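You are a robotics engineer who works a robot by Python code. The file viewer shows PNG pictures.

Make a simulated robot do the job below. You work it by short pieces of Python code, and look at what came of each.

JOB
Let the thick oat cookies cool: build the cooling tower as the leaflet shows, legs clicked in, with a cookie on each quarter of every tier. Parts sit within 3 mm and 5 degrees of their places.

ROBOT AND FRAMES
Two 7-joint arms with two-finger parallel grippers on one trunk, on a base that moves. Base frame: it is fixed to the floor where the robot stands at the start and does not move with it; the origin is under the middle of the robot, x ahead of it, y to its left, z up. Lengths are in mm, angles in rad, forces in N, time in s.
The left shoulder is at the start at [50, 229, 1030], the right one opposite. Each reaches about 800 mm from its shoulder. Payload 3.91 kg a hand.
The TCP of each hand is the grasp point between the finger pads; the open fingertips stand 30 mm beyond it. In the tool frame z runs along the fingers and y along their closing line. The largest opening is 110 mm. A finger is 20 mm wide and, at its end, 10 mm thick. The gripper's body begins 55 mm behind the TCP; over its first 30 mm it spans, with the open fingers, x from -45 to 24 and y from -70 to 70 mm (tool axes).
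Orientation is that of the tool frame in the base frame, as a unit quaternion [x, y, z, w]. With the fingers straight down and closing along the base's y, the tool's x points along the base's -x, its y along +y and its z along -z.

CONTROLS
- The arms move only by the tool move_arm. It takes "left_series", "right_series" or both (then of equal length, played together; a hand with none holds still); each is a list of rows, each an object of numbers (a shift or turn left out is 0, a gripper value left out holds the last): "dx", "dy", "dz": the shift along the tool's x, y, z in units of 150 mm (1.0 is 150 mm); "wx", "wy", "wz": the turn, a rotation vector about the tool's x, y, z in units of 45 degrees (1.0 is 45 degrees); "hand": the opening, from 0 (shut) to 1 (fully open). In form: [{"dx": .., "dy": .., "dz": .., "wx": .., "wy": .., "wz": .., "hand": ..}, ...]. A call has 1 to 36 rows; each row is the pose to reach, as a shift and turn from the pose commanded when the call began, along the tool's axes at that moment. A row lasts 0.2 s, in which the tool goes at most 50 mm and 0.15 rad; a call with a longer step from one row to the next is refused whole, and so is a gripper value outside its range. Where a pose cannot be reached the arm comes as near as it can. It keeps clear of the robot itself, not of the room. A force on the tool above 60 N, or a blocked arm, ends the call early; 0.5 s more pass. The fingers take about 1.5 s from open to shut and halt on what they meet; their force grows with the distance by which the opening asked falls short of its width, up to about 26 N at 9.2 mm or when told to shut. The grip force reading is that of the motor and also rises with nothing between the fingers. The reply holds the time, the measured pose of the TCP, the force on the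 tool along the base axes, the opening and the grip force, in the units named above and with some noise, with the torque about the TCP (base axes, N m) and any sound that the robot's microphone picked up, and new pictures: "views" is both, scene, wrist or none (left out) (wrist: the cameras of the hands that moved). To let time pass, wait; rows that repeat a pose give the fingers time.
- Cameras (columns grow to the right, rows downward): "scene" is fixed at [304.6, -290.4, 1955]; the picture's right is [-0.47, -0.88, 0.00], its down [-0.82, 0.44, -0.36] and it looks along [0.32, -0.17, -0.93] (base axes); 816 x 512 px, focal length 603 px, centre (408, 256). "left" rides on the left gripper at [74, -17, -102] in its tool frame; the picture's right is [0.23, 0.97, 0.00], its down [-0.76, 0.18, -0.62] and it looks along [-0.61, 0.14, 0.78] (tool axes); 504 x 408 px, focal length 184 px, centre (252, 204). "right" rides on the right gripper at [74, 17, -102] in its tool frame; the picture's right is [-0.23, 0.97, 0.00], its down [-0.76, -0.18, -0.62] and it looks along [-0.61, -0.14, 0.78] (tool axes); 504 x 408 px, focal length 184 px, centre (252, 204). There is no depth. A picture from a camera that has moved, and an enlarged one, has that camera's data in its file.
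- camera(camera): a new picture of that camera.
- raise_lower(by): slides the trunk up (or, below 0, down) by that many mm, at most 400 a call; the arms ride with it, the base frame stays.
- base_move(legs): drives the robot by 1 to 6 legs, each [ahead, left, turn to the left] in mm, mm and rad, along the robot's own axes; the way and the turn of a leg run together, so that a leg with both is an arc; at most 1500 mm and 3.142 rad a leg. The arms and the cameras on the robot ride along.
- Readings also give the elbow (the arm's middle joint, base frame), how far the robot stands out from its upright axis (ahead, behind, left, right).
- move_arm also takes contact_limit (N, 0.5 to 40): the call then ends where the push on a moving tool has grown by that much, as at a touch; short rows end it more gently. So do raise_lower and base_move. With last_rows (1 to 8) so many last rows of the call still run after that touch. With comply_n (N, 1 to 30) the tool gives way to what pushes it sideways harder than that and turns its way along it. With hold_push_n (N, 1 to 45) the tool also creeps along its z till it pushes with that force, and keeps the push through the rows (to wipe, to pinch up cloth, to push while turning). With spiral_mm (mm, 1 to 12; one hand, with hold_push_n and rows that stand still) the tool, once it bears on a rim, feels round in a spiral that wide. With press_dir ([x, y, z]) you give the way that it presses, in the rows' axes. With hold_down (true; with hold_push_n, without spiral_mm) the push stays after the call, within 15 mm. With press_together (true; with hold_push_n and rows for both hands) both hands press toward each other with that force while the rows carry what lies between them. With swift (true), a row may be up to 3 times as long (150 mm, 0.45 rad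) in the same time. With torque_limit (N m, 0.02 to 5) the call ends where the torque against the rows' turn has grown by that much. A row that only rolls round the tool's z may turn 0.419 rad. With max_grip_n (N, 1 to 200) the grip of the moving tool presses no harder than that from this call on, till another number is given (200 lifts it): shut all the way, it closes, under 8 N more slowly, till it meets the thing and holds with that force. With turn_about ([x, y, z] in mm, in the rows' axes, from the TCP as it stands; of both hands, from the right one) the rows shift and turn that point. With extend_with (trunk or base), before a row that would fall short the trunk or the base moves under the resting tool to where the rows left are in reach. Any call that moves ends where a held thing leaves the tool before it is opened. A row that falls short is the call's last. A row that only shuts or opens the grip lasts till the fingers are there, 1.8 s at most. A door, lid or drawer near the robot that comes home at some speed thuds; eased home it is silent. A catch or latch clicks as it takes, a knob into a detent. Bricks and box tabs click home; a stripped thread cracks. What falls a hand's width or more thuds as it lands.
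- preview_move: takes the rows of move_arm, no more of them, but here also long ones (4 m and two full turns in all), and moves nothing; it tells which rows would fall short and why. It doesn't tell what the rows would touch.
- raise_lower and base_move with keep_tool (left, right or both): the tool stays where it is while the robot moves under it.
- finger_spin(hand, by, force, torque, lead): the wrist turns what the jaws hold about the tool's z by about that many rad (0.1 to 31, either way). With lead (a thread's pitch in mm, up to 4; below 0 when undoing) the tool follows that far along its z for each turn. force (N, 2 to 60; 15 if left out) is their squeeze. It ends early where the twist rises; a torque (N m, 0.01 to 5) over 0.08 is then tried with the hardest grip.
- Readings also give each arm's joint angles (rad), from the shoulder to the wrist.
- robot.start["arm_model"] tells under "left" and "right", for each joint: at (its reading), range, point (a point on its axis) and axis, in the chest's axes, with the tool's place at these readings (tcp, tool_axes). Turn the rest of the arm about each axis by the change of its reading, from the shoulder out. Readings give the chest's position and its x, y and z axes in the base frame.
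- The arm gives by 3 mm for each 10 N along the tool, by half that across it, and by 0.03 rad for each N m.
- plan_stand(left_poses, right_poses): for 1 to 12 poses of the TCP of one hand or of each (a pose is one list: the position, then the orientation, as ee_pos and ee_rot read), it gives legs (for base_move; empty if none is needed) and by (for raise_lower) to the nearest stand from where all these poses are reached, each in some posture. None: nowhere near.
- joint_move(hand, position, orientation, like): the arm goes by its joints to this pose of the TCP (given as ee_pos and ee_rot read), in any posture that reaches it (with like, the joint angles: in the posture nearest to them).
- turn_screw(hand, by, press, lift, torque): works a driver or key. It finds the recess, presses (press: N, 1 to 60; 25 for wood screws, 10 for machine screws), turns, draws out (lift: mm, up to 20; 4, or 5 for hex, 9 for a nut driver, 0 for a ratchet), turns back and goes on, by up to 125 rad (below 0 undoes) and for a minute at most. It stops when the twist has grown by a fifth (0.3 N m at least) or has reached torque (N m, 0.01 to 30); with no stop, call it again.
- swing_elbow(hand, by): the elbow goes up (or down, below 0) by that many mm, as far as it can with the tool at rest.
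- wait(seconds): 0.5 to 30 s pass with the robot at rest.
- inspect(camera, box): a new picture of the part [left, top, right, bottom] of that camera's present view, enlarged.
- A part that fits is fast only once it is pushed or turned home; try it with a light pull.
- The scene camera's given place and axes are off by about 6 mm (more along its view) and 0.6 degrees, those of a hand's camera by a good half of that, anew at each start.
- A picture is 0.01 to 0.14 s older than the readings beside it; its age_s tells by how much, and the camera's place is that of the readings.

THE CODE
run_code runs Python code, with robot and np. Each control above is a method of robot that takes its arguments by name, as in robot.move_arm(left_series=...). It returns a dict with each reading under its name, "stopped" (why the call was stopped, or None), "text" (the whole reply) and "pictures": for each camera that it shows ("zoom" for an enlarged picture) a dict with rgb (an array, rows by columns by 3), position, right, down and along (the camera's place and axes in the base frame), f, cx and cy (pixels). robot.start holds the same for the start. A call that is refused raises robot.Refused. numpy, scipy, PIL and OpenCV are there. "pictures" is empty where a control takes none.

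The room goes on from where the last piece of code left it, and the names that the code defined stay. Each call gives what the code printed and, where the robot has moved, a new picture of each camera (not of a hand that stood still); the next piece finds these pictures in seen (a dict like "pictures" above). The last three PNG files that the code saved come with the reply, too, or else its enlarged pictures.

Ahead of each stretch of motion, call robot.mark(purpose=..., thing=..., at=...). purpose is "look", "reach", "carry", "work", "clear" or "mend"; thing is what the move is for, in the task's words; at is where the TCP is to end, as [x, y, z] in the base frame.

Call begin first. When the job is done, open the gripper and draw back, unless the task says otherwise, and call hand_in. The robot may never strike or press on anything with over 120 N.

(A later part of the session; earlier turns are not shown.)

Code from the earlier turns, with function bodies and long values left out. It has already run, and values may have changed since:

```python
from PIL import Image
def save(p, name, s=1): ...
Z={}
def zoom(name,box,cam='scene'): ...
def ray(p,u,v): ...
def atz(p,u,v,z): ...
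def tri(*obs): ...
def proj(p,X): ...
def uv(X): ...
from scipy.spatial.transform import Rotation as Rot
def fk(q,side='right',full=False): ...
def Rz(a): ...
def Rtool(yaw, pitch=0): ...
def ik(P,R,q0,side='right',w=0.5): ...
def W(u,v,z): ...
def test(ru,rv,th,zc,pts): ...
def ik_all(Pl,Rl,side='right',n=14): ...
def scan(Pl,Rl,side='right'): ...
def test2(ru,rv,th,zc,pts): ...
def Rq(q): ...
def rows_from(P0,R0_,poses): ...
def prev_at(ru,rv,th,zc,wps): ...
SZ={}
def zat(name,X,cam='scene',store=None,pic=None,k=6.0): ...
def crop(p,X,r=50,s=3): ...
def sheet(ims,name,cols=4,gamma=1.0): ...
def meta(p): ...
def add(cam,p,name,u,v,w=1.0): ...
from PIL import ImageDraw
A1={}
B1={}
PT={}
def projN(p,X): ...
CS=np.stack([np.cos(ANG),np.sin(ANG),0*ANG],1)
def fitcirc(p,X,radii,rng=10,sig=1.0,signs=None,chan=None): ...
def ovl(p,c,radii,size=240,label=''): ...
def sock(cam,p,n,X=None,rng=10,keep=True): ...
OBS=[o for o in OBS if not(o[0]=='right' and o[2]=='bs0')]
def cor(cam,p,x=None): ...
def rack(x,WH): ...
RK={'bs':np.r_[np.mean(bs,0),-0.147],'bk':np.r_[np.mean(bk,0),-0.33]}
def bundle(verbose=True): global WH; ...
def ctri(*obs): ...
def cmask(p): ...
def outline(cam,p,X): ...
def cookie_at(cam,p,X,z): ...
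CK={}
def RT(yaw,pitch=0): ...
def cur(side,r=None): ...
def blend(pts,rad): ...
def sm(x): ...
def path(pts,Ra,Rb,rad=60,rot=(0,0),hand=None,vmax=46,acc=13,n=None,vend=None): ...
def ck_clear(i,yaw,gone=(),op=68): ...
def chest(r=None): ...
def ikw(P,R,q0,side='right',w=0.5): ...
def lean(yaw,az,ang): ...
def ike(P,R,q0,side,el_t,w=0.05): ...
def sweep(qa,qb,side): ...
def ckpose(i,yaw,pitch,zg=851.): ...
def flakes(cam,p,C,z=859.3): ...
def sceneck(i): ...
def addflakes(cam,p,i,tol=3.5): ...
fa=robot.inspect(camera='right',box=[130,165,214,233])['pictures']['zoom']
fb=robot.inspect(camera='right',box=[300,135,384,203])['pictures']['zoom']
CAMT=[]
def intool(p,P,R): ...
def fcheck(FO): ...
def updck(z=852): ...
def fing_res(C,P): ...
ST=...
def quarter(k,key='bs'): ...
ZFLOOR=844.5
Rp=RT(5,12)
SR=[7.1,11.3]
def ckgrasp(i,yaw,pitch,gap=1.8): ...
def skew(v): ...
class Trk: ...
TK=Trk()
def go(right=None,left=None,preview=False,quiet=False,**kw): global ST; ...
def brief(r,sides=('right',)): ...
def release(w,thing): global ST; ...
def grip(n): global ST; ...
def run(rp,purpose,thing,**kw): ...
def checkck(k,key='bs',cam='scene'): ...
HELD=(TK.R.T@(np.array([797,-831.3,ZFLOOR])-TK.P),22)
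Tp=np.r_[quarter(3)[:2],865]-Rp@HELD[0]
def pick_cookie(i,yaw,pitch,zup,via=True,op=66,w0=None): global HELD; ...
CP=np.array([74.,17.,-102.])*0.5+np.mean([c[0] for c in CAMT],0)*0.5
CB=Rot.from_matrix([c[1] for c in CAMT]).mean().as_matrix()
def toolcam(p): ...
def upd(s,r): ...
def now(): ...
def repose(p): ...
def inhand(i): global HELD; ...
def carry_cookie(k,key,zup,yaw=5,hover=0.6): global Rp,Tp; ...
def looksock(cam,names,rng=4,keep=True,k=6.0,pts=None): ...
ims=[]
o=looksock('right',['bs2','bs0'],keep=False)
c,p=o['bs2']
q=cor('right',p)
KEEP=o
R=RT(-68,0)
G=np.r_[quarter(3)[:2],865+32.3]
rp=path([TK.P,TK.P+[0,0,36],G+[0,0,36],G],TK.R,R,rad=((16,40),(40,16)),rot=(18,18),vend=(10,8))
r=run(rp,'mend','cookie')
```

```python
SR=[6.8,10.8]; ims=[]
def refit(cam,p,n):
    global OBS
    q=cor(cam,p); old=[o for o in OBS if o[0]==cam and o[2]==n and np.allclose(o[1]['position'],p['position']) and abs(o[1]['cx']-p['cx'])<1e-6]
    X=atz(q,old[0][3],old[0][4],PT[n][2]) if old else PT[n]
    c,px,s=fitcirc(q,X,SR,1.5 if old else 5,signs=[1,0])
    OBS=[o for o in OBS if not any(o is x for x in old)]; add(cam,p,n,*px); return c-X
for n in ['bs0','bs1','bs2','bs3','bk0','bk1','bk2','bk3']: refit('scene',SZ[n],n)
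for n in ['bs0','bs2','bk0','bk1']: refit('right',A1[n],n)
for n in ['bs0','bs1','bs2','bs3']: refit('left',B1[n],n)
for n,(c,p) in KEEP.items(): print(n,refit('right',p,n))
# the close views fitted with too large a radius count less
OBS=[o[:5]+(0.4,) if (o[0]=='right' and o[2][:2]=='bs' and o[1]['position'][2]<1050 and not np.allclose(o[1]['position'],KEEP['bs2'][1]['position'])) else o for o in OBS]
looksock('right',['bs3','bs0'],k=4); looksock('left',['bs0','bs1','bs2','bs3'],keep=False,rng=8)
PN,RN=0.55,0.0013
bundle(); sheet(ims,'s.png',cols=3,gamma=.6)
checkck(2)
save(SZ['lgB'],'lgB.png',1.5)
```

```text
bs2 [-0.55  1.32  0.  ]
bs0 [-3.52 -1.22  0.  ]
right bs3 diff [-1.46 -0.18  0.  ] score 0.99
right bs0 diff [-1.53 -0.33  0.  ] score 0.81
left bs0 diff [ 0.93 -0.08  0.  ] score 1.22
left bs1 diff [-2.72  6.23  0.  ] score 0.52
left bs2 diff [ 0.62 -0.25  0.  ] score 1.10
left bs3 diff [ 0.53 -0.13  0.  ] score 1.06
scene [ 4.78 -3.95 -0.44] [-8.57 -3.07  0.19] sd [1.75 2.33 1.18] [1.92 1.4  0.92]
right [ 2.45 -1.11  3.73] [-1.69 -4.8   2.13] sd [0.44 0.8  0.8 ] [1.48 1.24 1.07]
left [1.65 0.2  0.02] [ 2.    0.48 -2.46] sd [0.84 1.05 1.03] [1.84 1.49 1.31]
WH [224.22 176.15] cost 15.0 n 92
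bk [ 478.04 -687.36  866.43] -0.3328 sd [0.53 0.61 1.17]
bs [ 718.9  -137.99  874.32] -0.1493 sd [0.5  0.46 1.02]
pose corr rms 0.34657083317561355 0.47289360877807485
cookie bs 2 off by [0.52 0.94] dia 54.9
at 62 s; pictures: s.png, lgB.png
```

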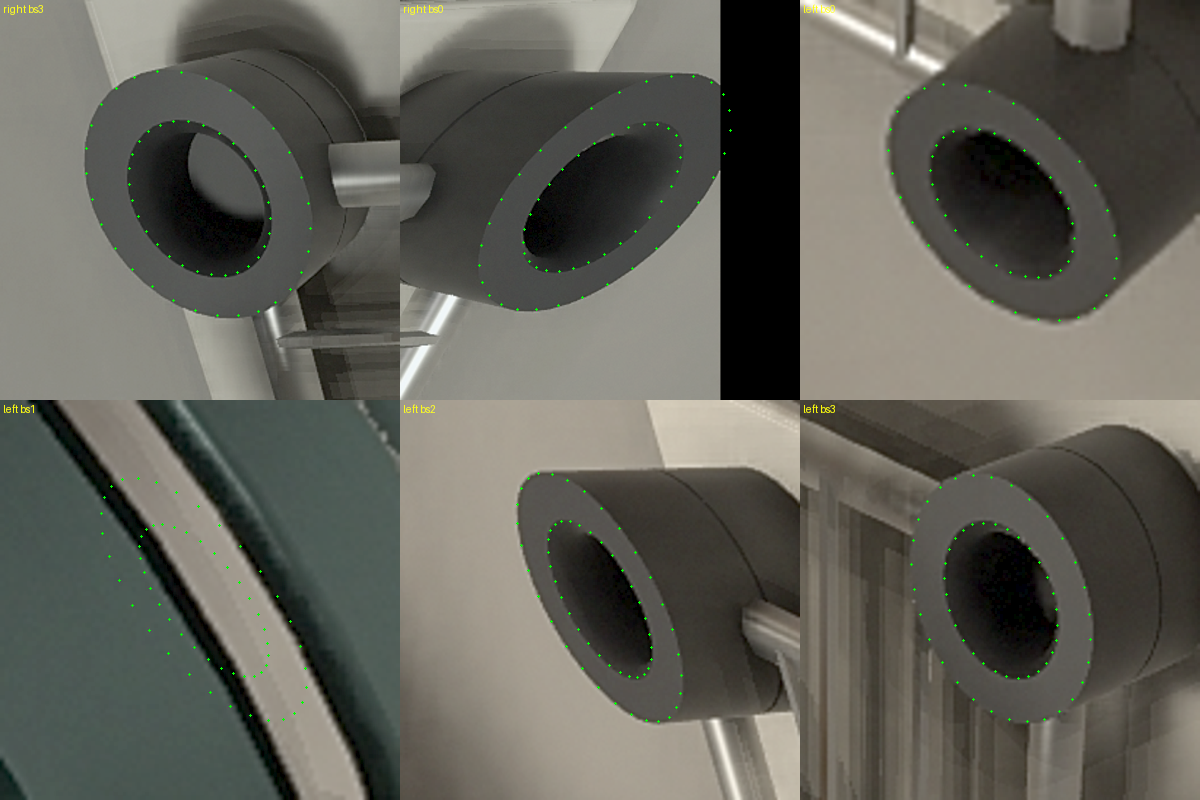

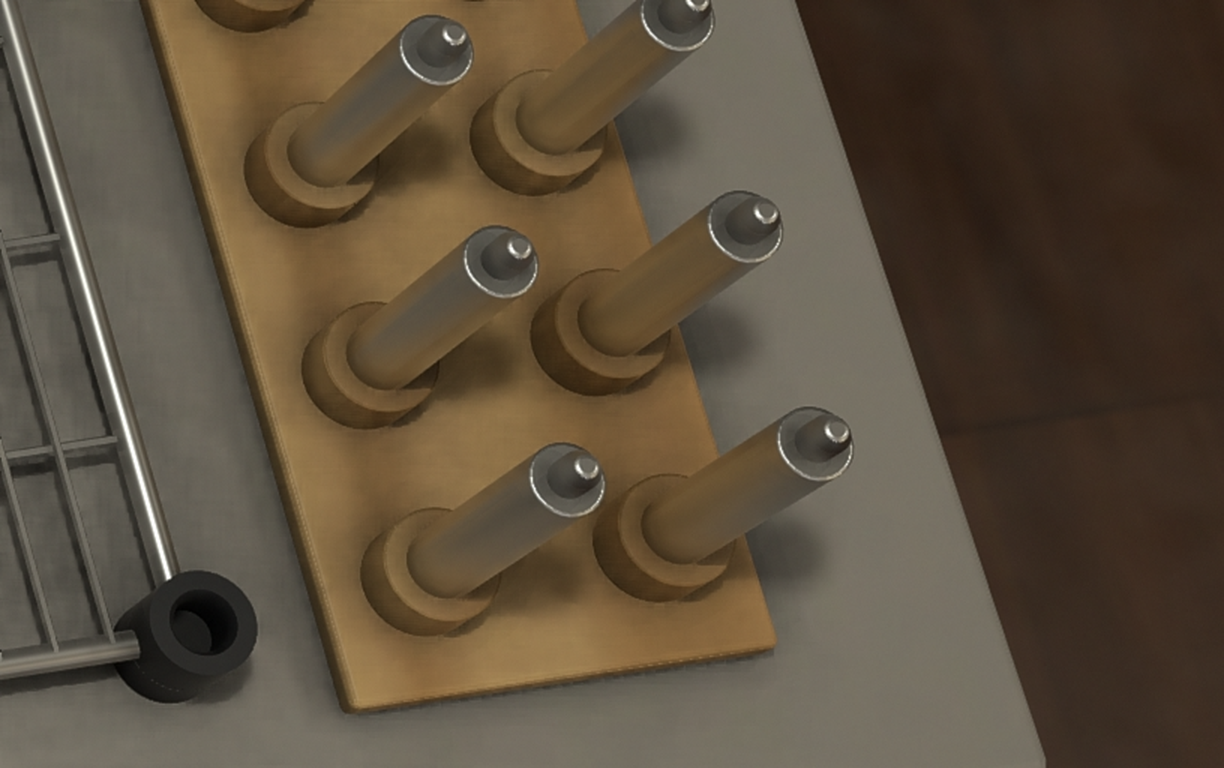

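```python
tipA={0:(516,241),1:(756,208),2:(579,450),3:(823,414),4:(644,661),5:(891,626)}; tipB={6:(586,467),7:(837,431)}
LT={**{k:(SZ['lgA'],v[0]/1.5,v[1]/1.5) for k,v in tipA.items()},**{k:(SZ['lgB'],v[0]/1.5,v[1]/1.5) for k,v in tipB.items()}}
for k,px in {7:(33,174),6:(100,180),0:(182,293),1:(129,290)}.items(): print(k,ctri(('scene',)+LT[k],('right',Z['rz1'])+px))
ZT=946.
LEG={k:atz(cor('scene',v[0]),v[1],v[2],ZT) for k,v in LT.items()}
for k in LEG: print(k,LEG[k],uv(LEG[k]))
# heights along leg 6's axis from the scene picture
def zon(cam,p,u,v,X):
    o,d=ray(cor(cam,p),u,v); t=((X-o)[:2]@d[:2])/(d[:2]@d[:2]); return o+d*t
q=SZ['lgB']
for n,px in {'shoulder':(567,480),'cup top':(445,561),'cup bottom':(425,574)}.items(): print(n,zon('scene',q,px[0]/1.5,px[1]/1.5,LEG[6]))
def trip(k,s,yl=-90,ys=-20):
    X=LEG[k];B=PT['bs%d'%s]
    return [(TK.P+[0,0,70],TK.R,None),(W(-200,820,1000),RT(-70),None),(W(-450,790,1000),RT(-80),None),(X+[0,0,55],RT(yl),None),(X+[0,0,0],RT(yl),None),(X+[0,0,70],RT(yl),None),(W(-450,790,1015),RT(-80),None),(W(-200,820,1015),RT(-50),None),(B+[0,0,130],RT(ys),None),(B+[0,0,80],RT(ys),None)]
for k,s in((0,0),(6,3),(7,0),(1,0)):
    for yl in(-90,-130): go(trip(k,s,yl),preview=True)
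```

```text
7 (array([ 328.39, -864.38,  937.76]), [0.3, 0.3])
6 (array([ 345.52, -817.19,  937.43]), [0.1, 0.1])
0 (array([ 472.83, -862.66,  937.22]), [0.2, 0.2])
1 (array([ 456.12, -909.09,  938.24]), [0.2, 0.2])
0 [ 471.54 -857.7   946.  ] [-647.7   733.81]
1 [ 454.81 -904.51  946.  ] [-697.42  733.89]
2 [ 429.15 -842.42  946.  ] [-647.66  688.75]
3 [ 412.71 -889.6   946.  ] [-697.62  689.23]
4 [ 387.46 -827.68  946.  ] [-647.89  644.53]
5 [ 370.72 -874.54  946.  ] [-697.64  644.62]
6 [ 345.24 -812.8   946.  ] [-648.16  599.76]
7 [ 328.45 -859.73  946.  ] [-698.    599.84]
shoulder [ 345.21 -812.8   936.59]
cup top [ 345.46 -812.78  872.87]
cup bottom [ 345.54 -812.78  861.81]
right hand would fall short: row 3, 4, 5, 6, 7, 8 (row 3: joint 1, 6 at its end (1 is at the shoulder); short by 140.0 mm and 0.105 rad; another posture of the arm reaches the last pose; with extend_with the robot looks for a place from which the rows are in reach)
right hand would fall short: row 3, 4, 5, 6, 7, 8 (row 3: joint 1, 6 at its end (1 is at the shoulder); short by 140.0 mm and 0.105 rad; another posture of the arm reaches the last pose; with extend_with the robot looks for a place from which the rows are in reach)
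right hand would fall short: row 3, 4, 5, 6, 7, 8 (row 3: joint 1, 6 at its end (1 is at the shoulder); short by 140.0 mm and 0.105 rad; another posture of the arm reaches the last pose; with extend_with the robot looks for a place from which the rows are in reach)
right hand would fall short: row 3, 4, 5, 6, 7, 8 (row 3: joint 1, 6 at its end (1 is at the shoulder); short by 140.0 mm and 0.105 rad; another posture of the arm reaches the last pose; with extend_with the robot looks for a place from which the rows are in reach)
right hand would fall short: row 3, 4, 5, 6, 7, 8 (row 3: joint 1, 6 at its end (1 is at the shoulder); short by 140.0 mm and 0.105 rad; another posture of the arm reaches the last pose; with extend_with the robot looks for a place from which the rows are in reach)
right hand would fall short: row 3, 4, 5, 6, 7, 8 (row 3: joint 1, 6 at its end (1 is at the shoulder); short by 140.0 mm and 0.105 rad; another posture of the arm reaches the last pose; with extend_with the robot looks for a place from which the rows are in reach)
right hand would fall short: row 3, 4, 5, 6, 7, 8 (row 3: joint 1, 6 at its end (1 is at the shoulder); short by 140.0 mm and 0.105 rad; another posture of the arm reaches the last pose; with extend_with the robot looks for a place from which the rows are in reach)
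right hand would fall short: row 3, 4, 5, 6, 7, 8 (row 3: joint 1, 6 at its end (1 is at the shoulder); short by 140.0 mm and 0.105 rad; another posture of the arm reaches the last pose; with extend_with the robot looks for a place from which the rows are in reach)
at 62 s; pictures: scene
```

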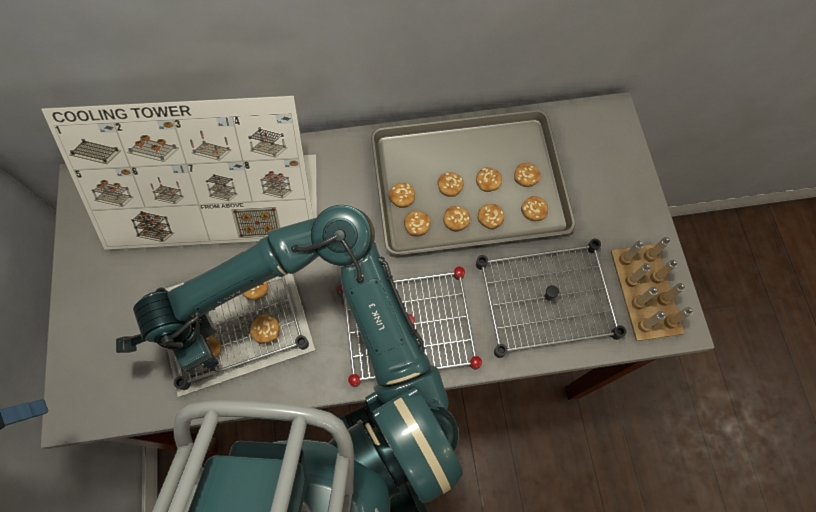

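```python
ZT=937.6
LEG={k:atz(cor('scene',v[0]),v[1],v[2],ZT) for k,v in LT.items()}
import re
def pv(poses):
    t=robot.preview_move(right_series=rows_from(TK.P,TK.R,poses))['text']
    m=re.search(r'row ([\d, ]+)\(row \d+: ([^;(]*)',t); m2=re.search(r'short by ([\d.]+)',t)
    return 'ok' if 'every row' in t else (m.group(1)+m.group(2)+(m2.group(1) if m2 else '') if m else t[:150])
def trip(k,s,dz,vv,yl=-100,ys=-20,zt=1000,pit=0):
    X=LEG[k];B=PT['bs%d'%s];D=np.array([0,0,dz])
    L=[(TK.P+[0,0,70],TK.R),(W(-200,vv,zt),RT(-70,pit)),(W(-480,vv-50,zt),RT(-85,pit)),(X+[0,0,55],RT(yl,pit)),(X+[0,0,0],RT(yl,pit)),(X+[0,0,70],RT(yl,pit)),(W(-480,vv-50,zt+15),RT(-85,pit)),(W(-200,vv,zt+15),RT(-50,pit)),(B+[0,0,130],RT(ys,pit)),(B+[0,0,80],RT(ys,pit))]
    return [(p-D,R,None) for p,R in L]
for dz in(0,60,120,180,240):
    for vv in(820,920,980):
        print(dz,vv,[pv(trip(k,s,dz,vv)) for k,s in((0,0),(6,3),(7,0))])
```

```text
0 820 ['3, 4, 5, 6, 7, 8 joint 1, 6 at its end 178.0', '3, 4, 5, 6, 7, 8 joint 1, 6 at its end 178.0', '3, 4, 5, 6, 7, 8 joint 1, 6 at its end 178.0']
0 920 ['3, 4, 5, 6, 7 joint 1, 3, 6 at its end 13.0', '3, 4, 5, 6, 7 joint 1, 3, 6 at its end 13.0', '3, 4, 5, 6, 7 joint 1, 3, 6 at its end 13.0']
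0 980 ['4, 5, 6, 7 joint 1, 6 at its end 172.0', '4, 5, 6, 7 joint 1, 6 at its end 303.0', '4, 5, 6, 7 joint 1, 6 at its end 323.0']
60 820 ['ok', 'ok', 'ok']
60 920 ['ok', 'ok', 'ok']
60 980 ['ok', 'ok', 'ok']
120 820 ['ok', 'ok', 'ok']
120 920 ['ok', 'ok', 'ok']
120 980 ['ok', 'ok', 'ok']
180 820 ['ok', 'ok', 'ok']
180 920 ['ok', 'ok', 'ok']
180 980 ['ok', 'ok', 'ok']
240 820 ['ok', 'ok', 'ok']
240 920 ['ok', 'ok', 'ok']
240 980 ['ok', 'ok', 'ok']
at 62 s; pictures: scene
```

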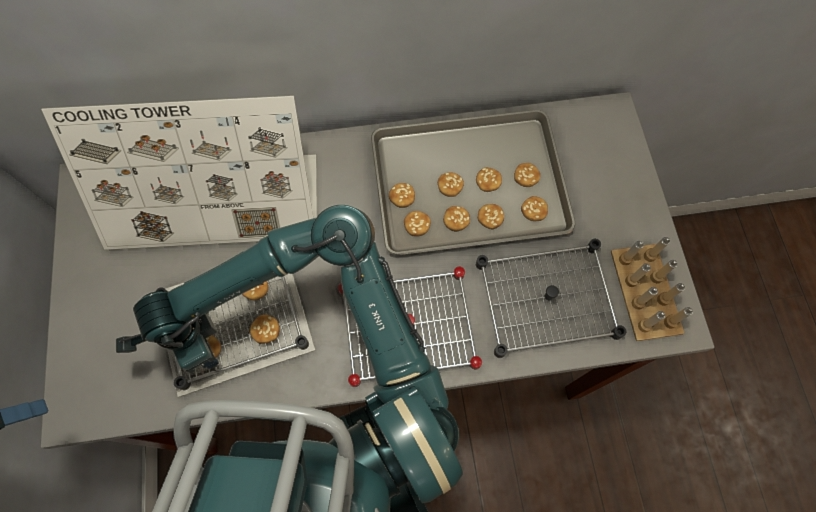

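```python
for p,u,v in ((fb,368,175),(fb,304,177),(fb,215,82),(fb,440,255),(fb,503,308),(fa,104,250),(fa,160,222),(fa,245,103)):
    o,d=ray(cor('right',toolcam(p)),u,v); print(o+d*(9.5-o[0])/d[0])
release(66,'cookie')
def trunk(by,purpose,thing):
    global ST
    robot.mark(purpose=purpose,thing=thing,at=(TK.P+[0,0,by]).tolist())
    r=robot.raise_lower(by=by); ST=r; TK.P=TK.P+[0,0,by]; TK.C+=np.diag([.3**2,.3**2,1.5**2]+[.0005**2]*3); TK.upd(r); brief(r); print(TK.z[:3],r['chest position'])
trunk(120,'clear','cookie')
checkck(3);checkck(2)
def legpath(k,yaw,zg,zt=1000,w0=66,op=32,up=False):
    X=LEG[k]; pts=[TK.P]+([np.r_[TK.P[:2],zt]] if up else [])+[W(-130,840,zt),W(-450,800,zt),np.r_[X[:2],zt],np.r_[X[:2],zg]]
    return path(pts,TK.R,RT(yaw),rad=([(40,70)] if up else [])+[160,150,(70,22)],rot=(45 if up else 0,30),hand=(w0,op,100,200),vend=(15,10))
rp=legpath(0,-105,978,zt=1005); print(len(rp),pv(rp))
```

```text
[ 9.5  69.86 -0.01]
[ 9.5  64.72  1.93]
[ 9.5  64.47 26.18]
[  9.5   69.26 -14.92]
[  9.5   69.9  -23.49]
[  9.5  -70.3    0.04]
[  9.5  -64.71   3.66]
[  9.5  -63.55  29.47]
t=64.6 right pos [683.1, -76.9, 1016.3] F [-0.6, -0.4, 0.1] T [0.0, -0.01, 0.0] w 66.4 gf 0.1 q [1.96, 0.18, -1.8, 1.74, -1.2, 1.36, -0.09] elbow z 1262 | []
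[-0.69  0.37 -1.11] [303.4, -122.1, 1148.4]
cookie bs 3 off by [ 1.06 -0.23] dia 54.6
cookie bs 2 off by [0.44 0.9 ] dia 54.8
24 ok
at 65 s; pictures: scene, right, left, 261_zoom.png, 262_zoom.png
```

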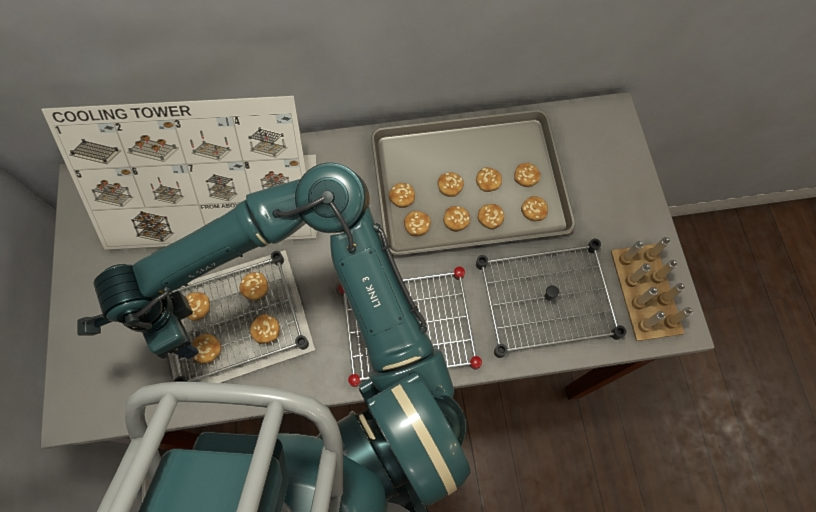

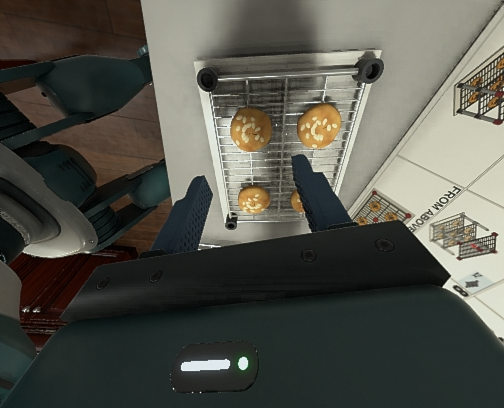

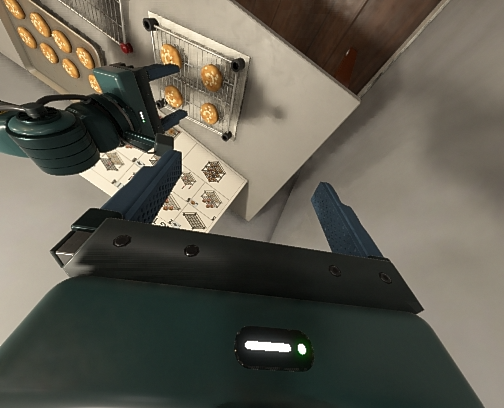

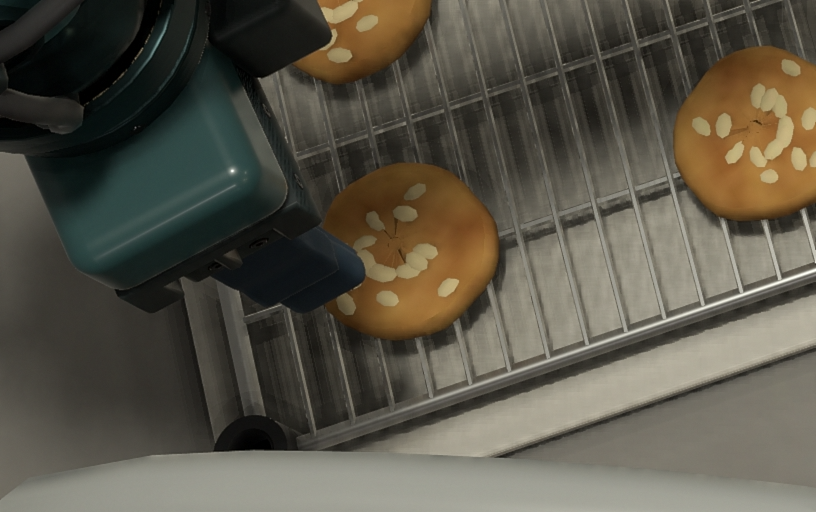

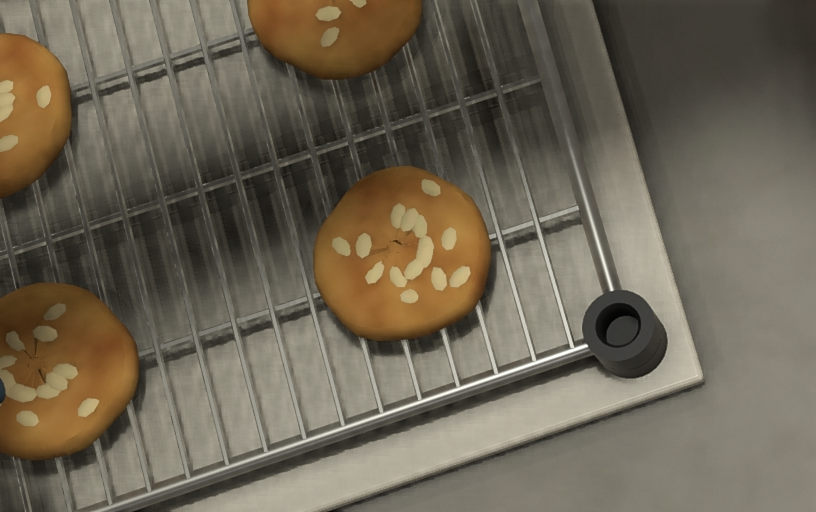

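```python
ims=[]; looksock('right',['bs3','bs0','bs2']); looksock('left',['bs0','bs2','bs3'],rng=6); bundle()
sheet(ims,'s.png',cols=3,gamma=.6)
LEG={k:atz(cor('scene',v[0]),v[1],v[2],ZT) for k,v in LT.items()}
rp=legpath(0,-105,978,zt=1005,op=30)
r=run(rp,'reach','leg')
pr=repose(robot.camera(camera='right')['pictures']['right'])
z0=repose(zat('',LEG[0]-[0,0,20],'right',None,cor('right',pr),2.5)); save(z0,'a.png',2)
print([(k,proj(cor('right',z0),LEG[k])*2) for k in LEG])
```

```text
right bs3 diff [-1.01  0.11  0.  ] score 1.01
right bs0 diff [ 0.1  -0.07  0.  ] score 0.84
right bs2 diff [-1.1  -0.58  0.  ] score 1.28
left bs0 diff [0.22 2.36 0.  ] score 1.27
left bs2 diff [-0.28  2.49  0.  ] score 1.18
left bs3 diff [-0.07  2.33  0.  ] score 1.06
scene [ 5.14 -3.4  -0.54] [-8.29 -3.45  0.09] sd [1.74 2.29 1.12] [1.87 1.39 0.89]
right [ 2.49 -1.68  3.94] [-2.27 -4.46  1.97] sd [0.42 0.76 0.75] [1.32 1.18 1.03]
left [ 1.73 -0.46  0.19] [ 1.54  0.33 -3.25] sd [0.81 0.95 0.96] [1.61 1.38 1.18]
WH [224.35 176.31] cost 21.2 n 98
bk [ 478.   -687.43  865.75] -0.3327 sd [0.52 0.6  1.14]
bs [ 718.82 -137.74  873.93] -0.149 sd [0.43 0.4  0.97]
pose corr rms 0.38578727913598365 0.5212881632590094
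t=69.9 right pos [473.1, -861.1, 979.3] F [1.0, -0.1, -0.4] T [-0.02, 0.01, -0.03] w 30.5 gf 0.1 q [1.66, 2.0, -1.52, 1.21, -1.65, 1.68, -1.71] elbow z 1139 | []
  innov [0.41 1.26 1.56] [0.5  4.06 0.13] cmd [ 472.88 -861.86  978.97]
[(0, array([502.28, 461.96])), (1, array([623.51, 659.95])), (2, array([285.6 , 566.17])), (3, array([430.99, 736.  ])), (4, array([105.3 , 654.27])), (5, array([263.03, 801.67])), (6, array([-51.84, 731.26])), (7, array([115.76, 860.4 ]))]
at 70 s; pictures: scene, right, s.png, a.png
```

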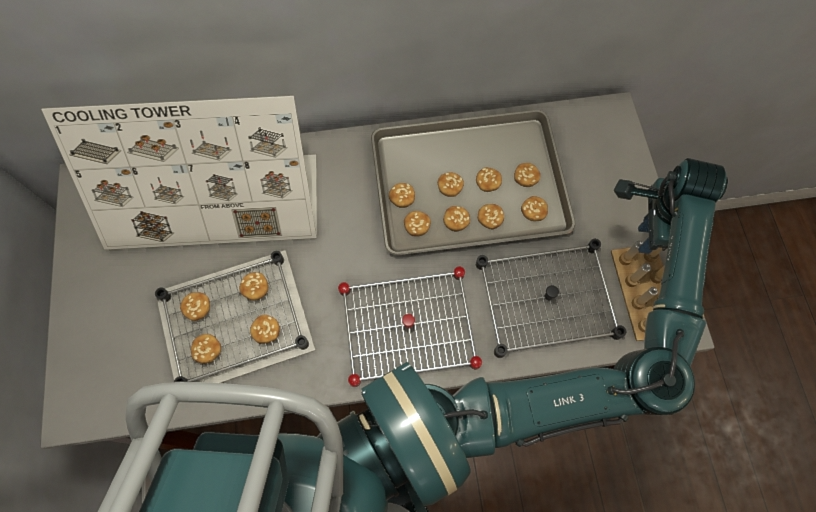

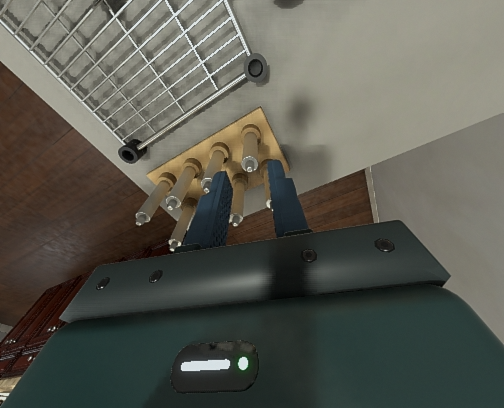

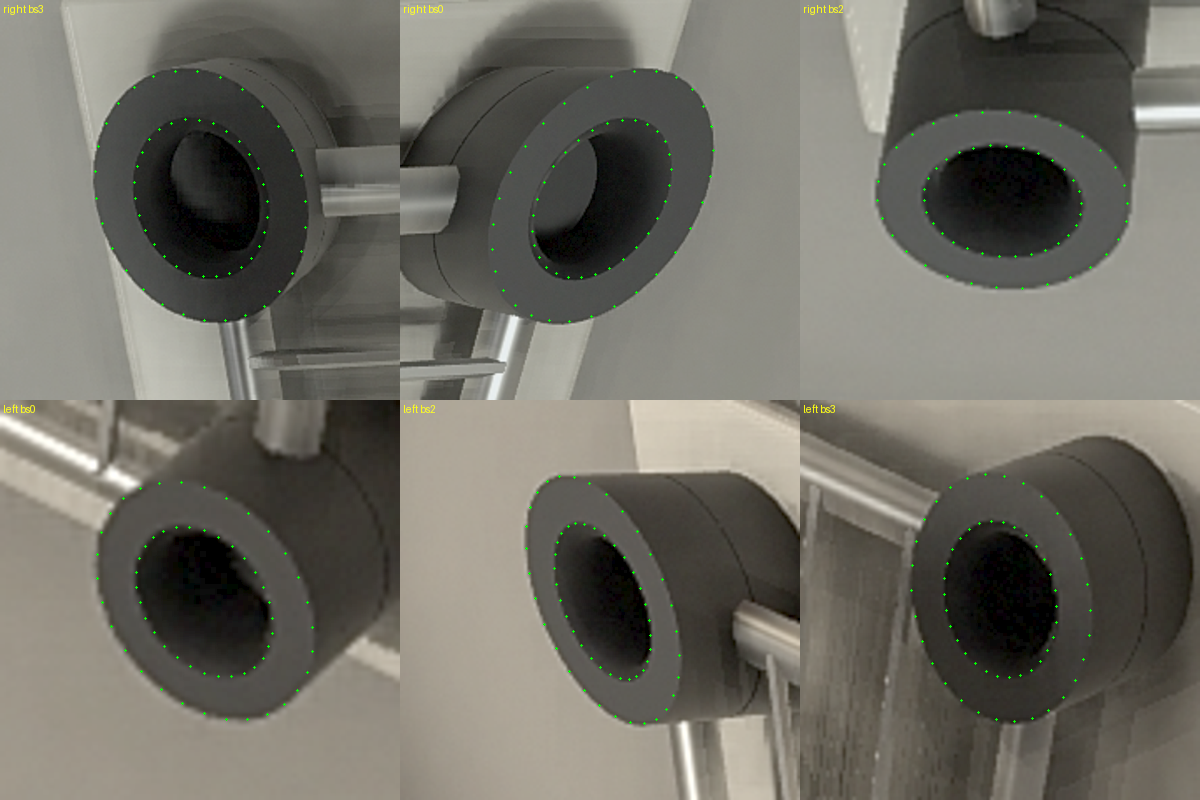

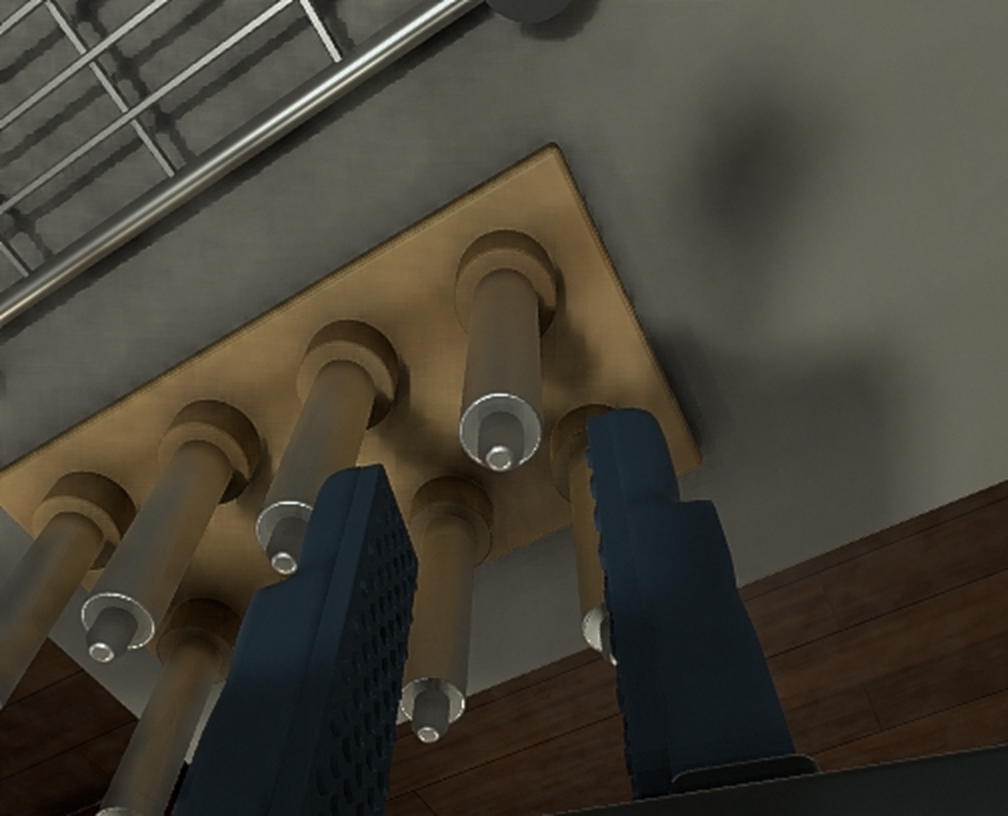

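```python
for k in LEG: 
    if k in (0,2,3,4): PT['lg%d'%k]=LEG[k]; add('scene',LT[k][0],'lg%d'%k,LT[k][1],LT[k][2])
for k,px in {0:(500,458),2:(283,563),3:(429,733),4:(101,651)}.items(): add('right',z0,'lg%d'%k,px[0]/2,px[1]/2)
ims=[]; looksock('right',['bk1','bk2']); bundle()
print([PT['lg%d'%k] for k in(0,2,3,4)]); ZT=np.mean([PT['lg%d'%k][2] for k in(0,2,3,4)])
LEG={k:atz(cor('scene',v[0]),v[1],v[2],ZT) for k,v in LT.items()}
print('shoulder',zon('right',z0,500/2,431/2,LEG[0]),'cup top',zon('right',z0,506/2,294/2,LEG[0]))
q=cor('right',z0); print('dia',np.linalg.norm(atz(q,459/2,431/2,ZT-9)-atz(q,542/2,431/2,ZT-9)))
ZG=ZT-10
G=np.r_[LEG[0][:2],ZG]
r=run(path([TK.P,G+[0,0,35],G],TK.R,RT(-105),rad=8,vend=(10,10)),'reach','leg'); print(G)
if np.linalg.norm(r['right_wrist_force'])<4: r=grip(200)
z1=repose(robot.inspect(camera='right',box=[190,110,310,210])['pictures']['zoom']); save(z1,'a.png',2)
```

```text
right bk1 diff [0.55 1.09 0.  ] score 0.90
right bk2 diff [0.27 1.28 0.  ] score 1.13
scene [ 4.67 -2.92 -0.15] [-7.72 -3.25  0.12] sd [1.61 2.07 1.07] [1.72 1.3  0.74]
right [ 2.68 -1.56  4.04] [-2.53 -4.46  1.94] sd [0.37 0.74 0.74] [1.28 1.12 0.96]
left [ 1.54 -0.41  0.38] [ 1.3   0.42 -3.29] sd [0.78 0.94 0.94] [1.6  1.36 1.15]
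WH [224.19 176.23] cost 22.1 n 108
bk [ 478.27 -687.08  866.17] -0.3327 sd [0.39 0.4  1.05]
bs [ 719.03 -137.76  874.1 ] -0.1489 sd [0.4  0.38 0.95]
pose corr rms 0.3810259018201547 0.5171565966082626
[array([ 472.96, -861.92,  937.81]), array([ 430.23, -846.58,  937.74]), array([ 413.68, -894.12,  937.64]), array([ 388.22, -831.55,  937.87])]
shoulder [ 472.88 -861.64  927.43] cup top [ 473.19 -862.01  856.48]
dia 14.59551160500769
t=71.5 right pos [473.4, -862.1, 927.1] F [0.7, 0.0, -0.2] T [0.02, -0.01, -0.02] w 30.5 gf 0.0 q [1.68, 2.0, -1.69, 1.2, -1.61, 1.54, -1.72] elbow z 1126 | []
  innov [ 0.84 -0.7  -0.05] [-0.77  3.44  0.78] cmd [ 473.34 -862.04  927.79]
[ 473.04 -861.84  927.77]
t=72.3 right pos [473.3, -862.1, 927.0] F [0.2, 0.3, 0.1] T [-0.01, 0.01, 0.01] w 13.9 gf 25.6 q [1.68, 2.0, -1.69, 1.2, -1.61, 1.54, -1.72] elbow z 1126 | ['right_mean force: [0.17, 0.08, 0.01]']
at 72 s; pictures: scene, right, a.png
```

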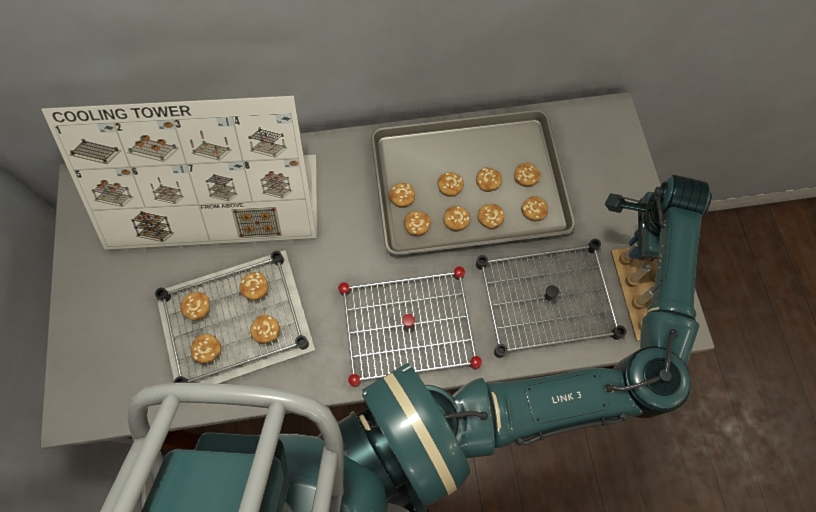

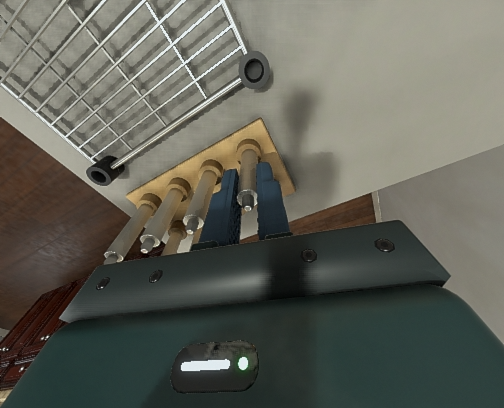

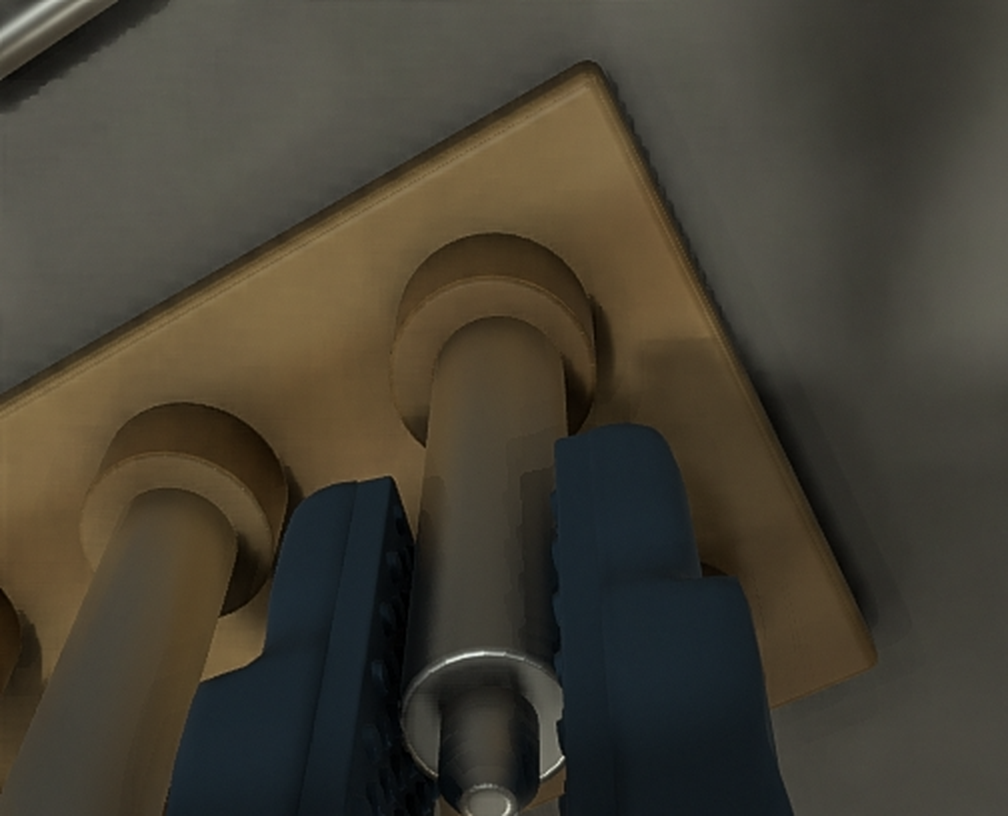

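```python
Pg,Rg=now(); print(Pg, Rg.T@(LEG[0]-Pg), Rg[:,2])
def carry_leg(B,ys,zh,zt=1010,vv=830):
    P0=TK.P
    pts=[P0,np.r_[P0[:2],zt],W(-450,800,zt),W(-130,vv,max(zt,zh+30)),np.r_[B[:2],max(zt,zh+30)],np.r_[B[:2],zh]]
    return path(pts,TK.R,RT(ys),rad=[(45,60),150,160,(70,25)],rot=(60,30),vend=(12,9))
rp=carry_leg(PT['bs0'],-20,966); print(len(rp))
r=run(rp,'carry','leg')
z2=repose(robot.inspect(camera='right',box=[205,110,289,178])['pictures']['zoom'])
pl=cor('left',robot.camera(camera='left')['pictures']['left']); z3=zat('',PT['bs0']+[0,0,20],'left',None,pl)
sheet([Image.fromarray(p['rgb']).resize((756,612),Image.BICUBIC) for p in (z2,z3)],'a.png',gamma=.7)
```

```text
[ 473.61 -862.29  927.76] [  0.04  -0.74 -10.01] [-0. -0. -1.]
27
t=78.1 right pos [823.5, -40.7, 966.2] F [0.2, 0.4, 0.2] T [0.02, -0.01, -0.01] w 13.9 gf 26.0 q [1.56, -0.04, -1.53, 1.02, -1.6, 1.6, -1.34] elbow z 1145 | []
  innov [ 0.16 -0.12  0.01] [ 3.13 -2.03 -2.37] cmd [822.92 -40.05 966.13]
at 78 s; pictures: scene, right, a.png
```

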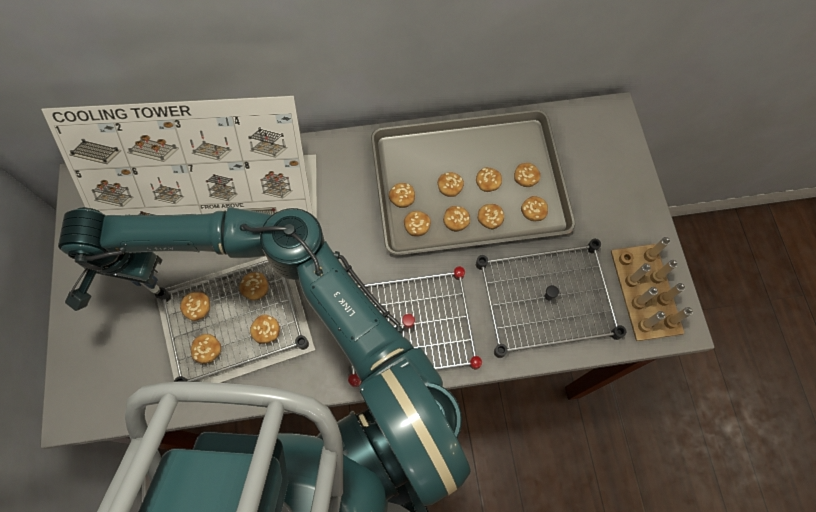

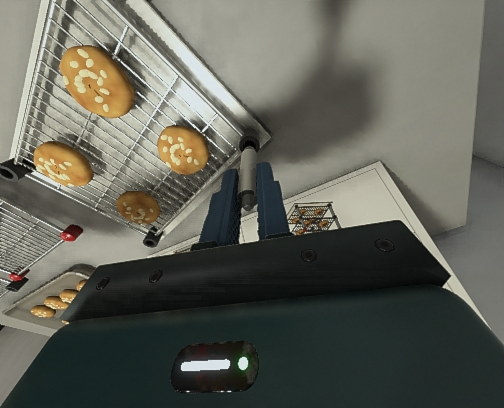

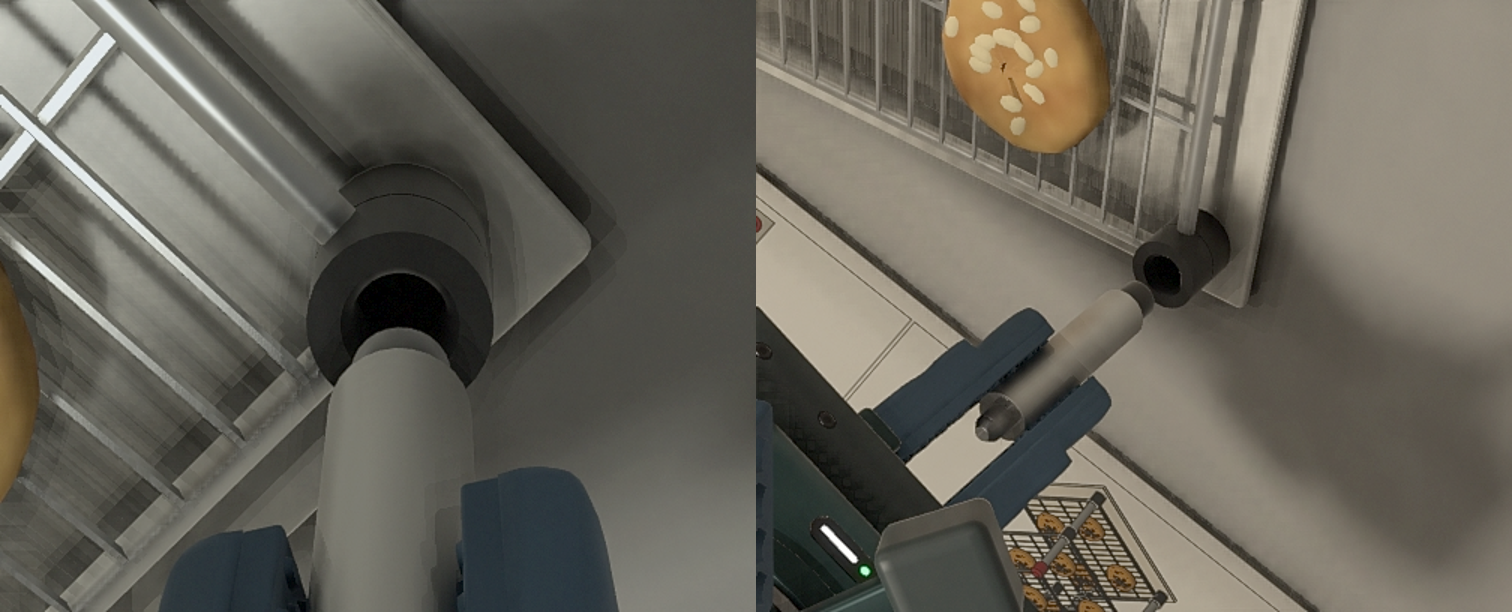

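```python
def draw(q,circs,s=2,gamma=.7,box=None):
    im=Image.fromarray((255*(np.asarray(q['rgb'])/255.)**gamma).astype(np.uint8)); im=im.resize((im.width*s,im.height*s),Image.BICUBIC); d=ImageDraw.Draw(im)
    for c,r,col in circs:
        for p in projN(q,np.array(c)+r*CS[::2])*s: d.ellipse([p[0]-1,p[1]-1,p[0]+1,p[1]+1],fill=col)
    return im if box is None else im.crop(box)
P,R=now(); q2=cor('right',z2); q3=cor('left',z3)
cs,_,s=fitcirc(q2,PT['bs0'],SR,3,signs=[1,0],sig=1.5); print('socket',cs,cs-PT['bs0'],s)
cl,_,s=fitcirc(q3,PT['bs0'],SR,4,signs=[1,0]); print('socket left',cl,cl-PT['bs0'],s)
ax=lambda L:P+R@np.array([0,0,L])
dl=cl-cs
a=draw(q2,[(cs,6.8,'lime'),(cs,10.8,'lime'),(ax(70),7.3,'red'),(ax(82),5.3,'yellow')],3,box=(450,300,1150,1000))
b=draw(q3,[(cl,6.8,'lime'),(cl,10.8,'lime'),(ax(70)+dl,7.3,'red'),(ax(82)+dl,5.3,'yellow'),(ax(0)+dl,7.3,'red'),(ax(-10)+dl,2,'yellow')],3,box=(380,350,1080,1050))
sheet([a,b],'a.png'); print(P,ax(82))
```

```text
socket [822.71 -40.5  874.1 ] [-0.09 -0.51  0.  ] 0.595829904781402
socket left [822.71 -39.95 874.1 ] [-0.09  0.03  0.  ] 1.241380218121002
[822.94 -40.08 966.07] [823.03 -39.94 884.07]
at 78 s; pictures: a.png
```

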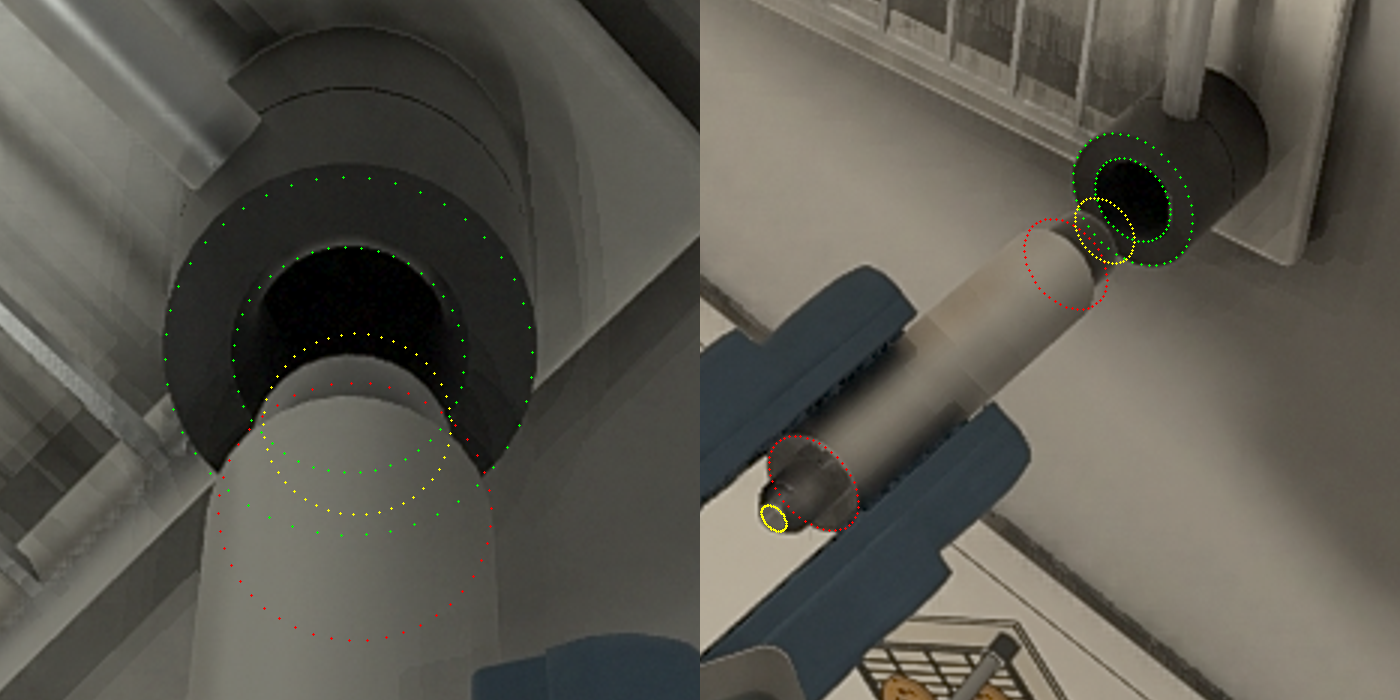

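```python
def push(xy,zs,thing,lim,R=None,**kw):
    R=TK.R if R is None else R
    rp=[(np.r_[xy,z],R,None) for z in zs]
    robot.mark(purpose='work',thing=thing,at=[float(a) for a in rp[-1][0]])
    return go(rp,contact_limit=lim,**kw)
r=push(TK.P[:2]+[-0.5,0],[962,958,955,952.5,950,947.5,945,943,941,939,937],'leg',20)
z2=repose(robot.inspect(camera='right',box=[205,110,289,178])['pictures']['zoom']); z3=zat('',PT['bs0']+[0,0,20],'left',None,pl)
sheet([Image.fromarray(p['rgb']).resize((756,612),Image.BICUBIC) for p in (z2,z3)],'a.png',gamma=.7)
```

```text
t=80.8 right pos [822.6, -40.2, 938.8] F [-0.5, -3.7, 3.7] T [-0.2, 0.0, -0.01] w 13.9 gf 26.1 q [1.52, -0.04, -1.55, 1.01, -1.63, 1.56, -1.34] elbow z 1135 | ['heard: snap']
  innov [0.53 0.   1.29] [-1.21 -2.54 -1.43] cmd [822.6  -40.07 937.41]
at 81 s; pictures: scene, right, a.png
```

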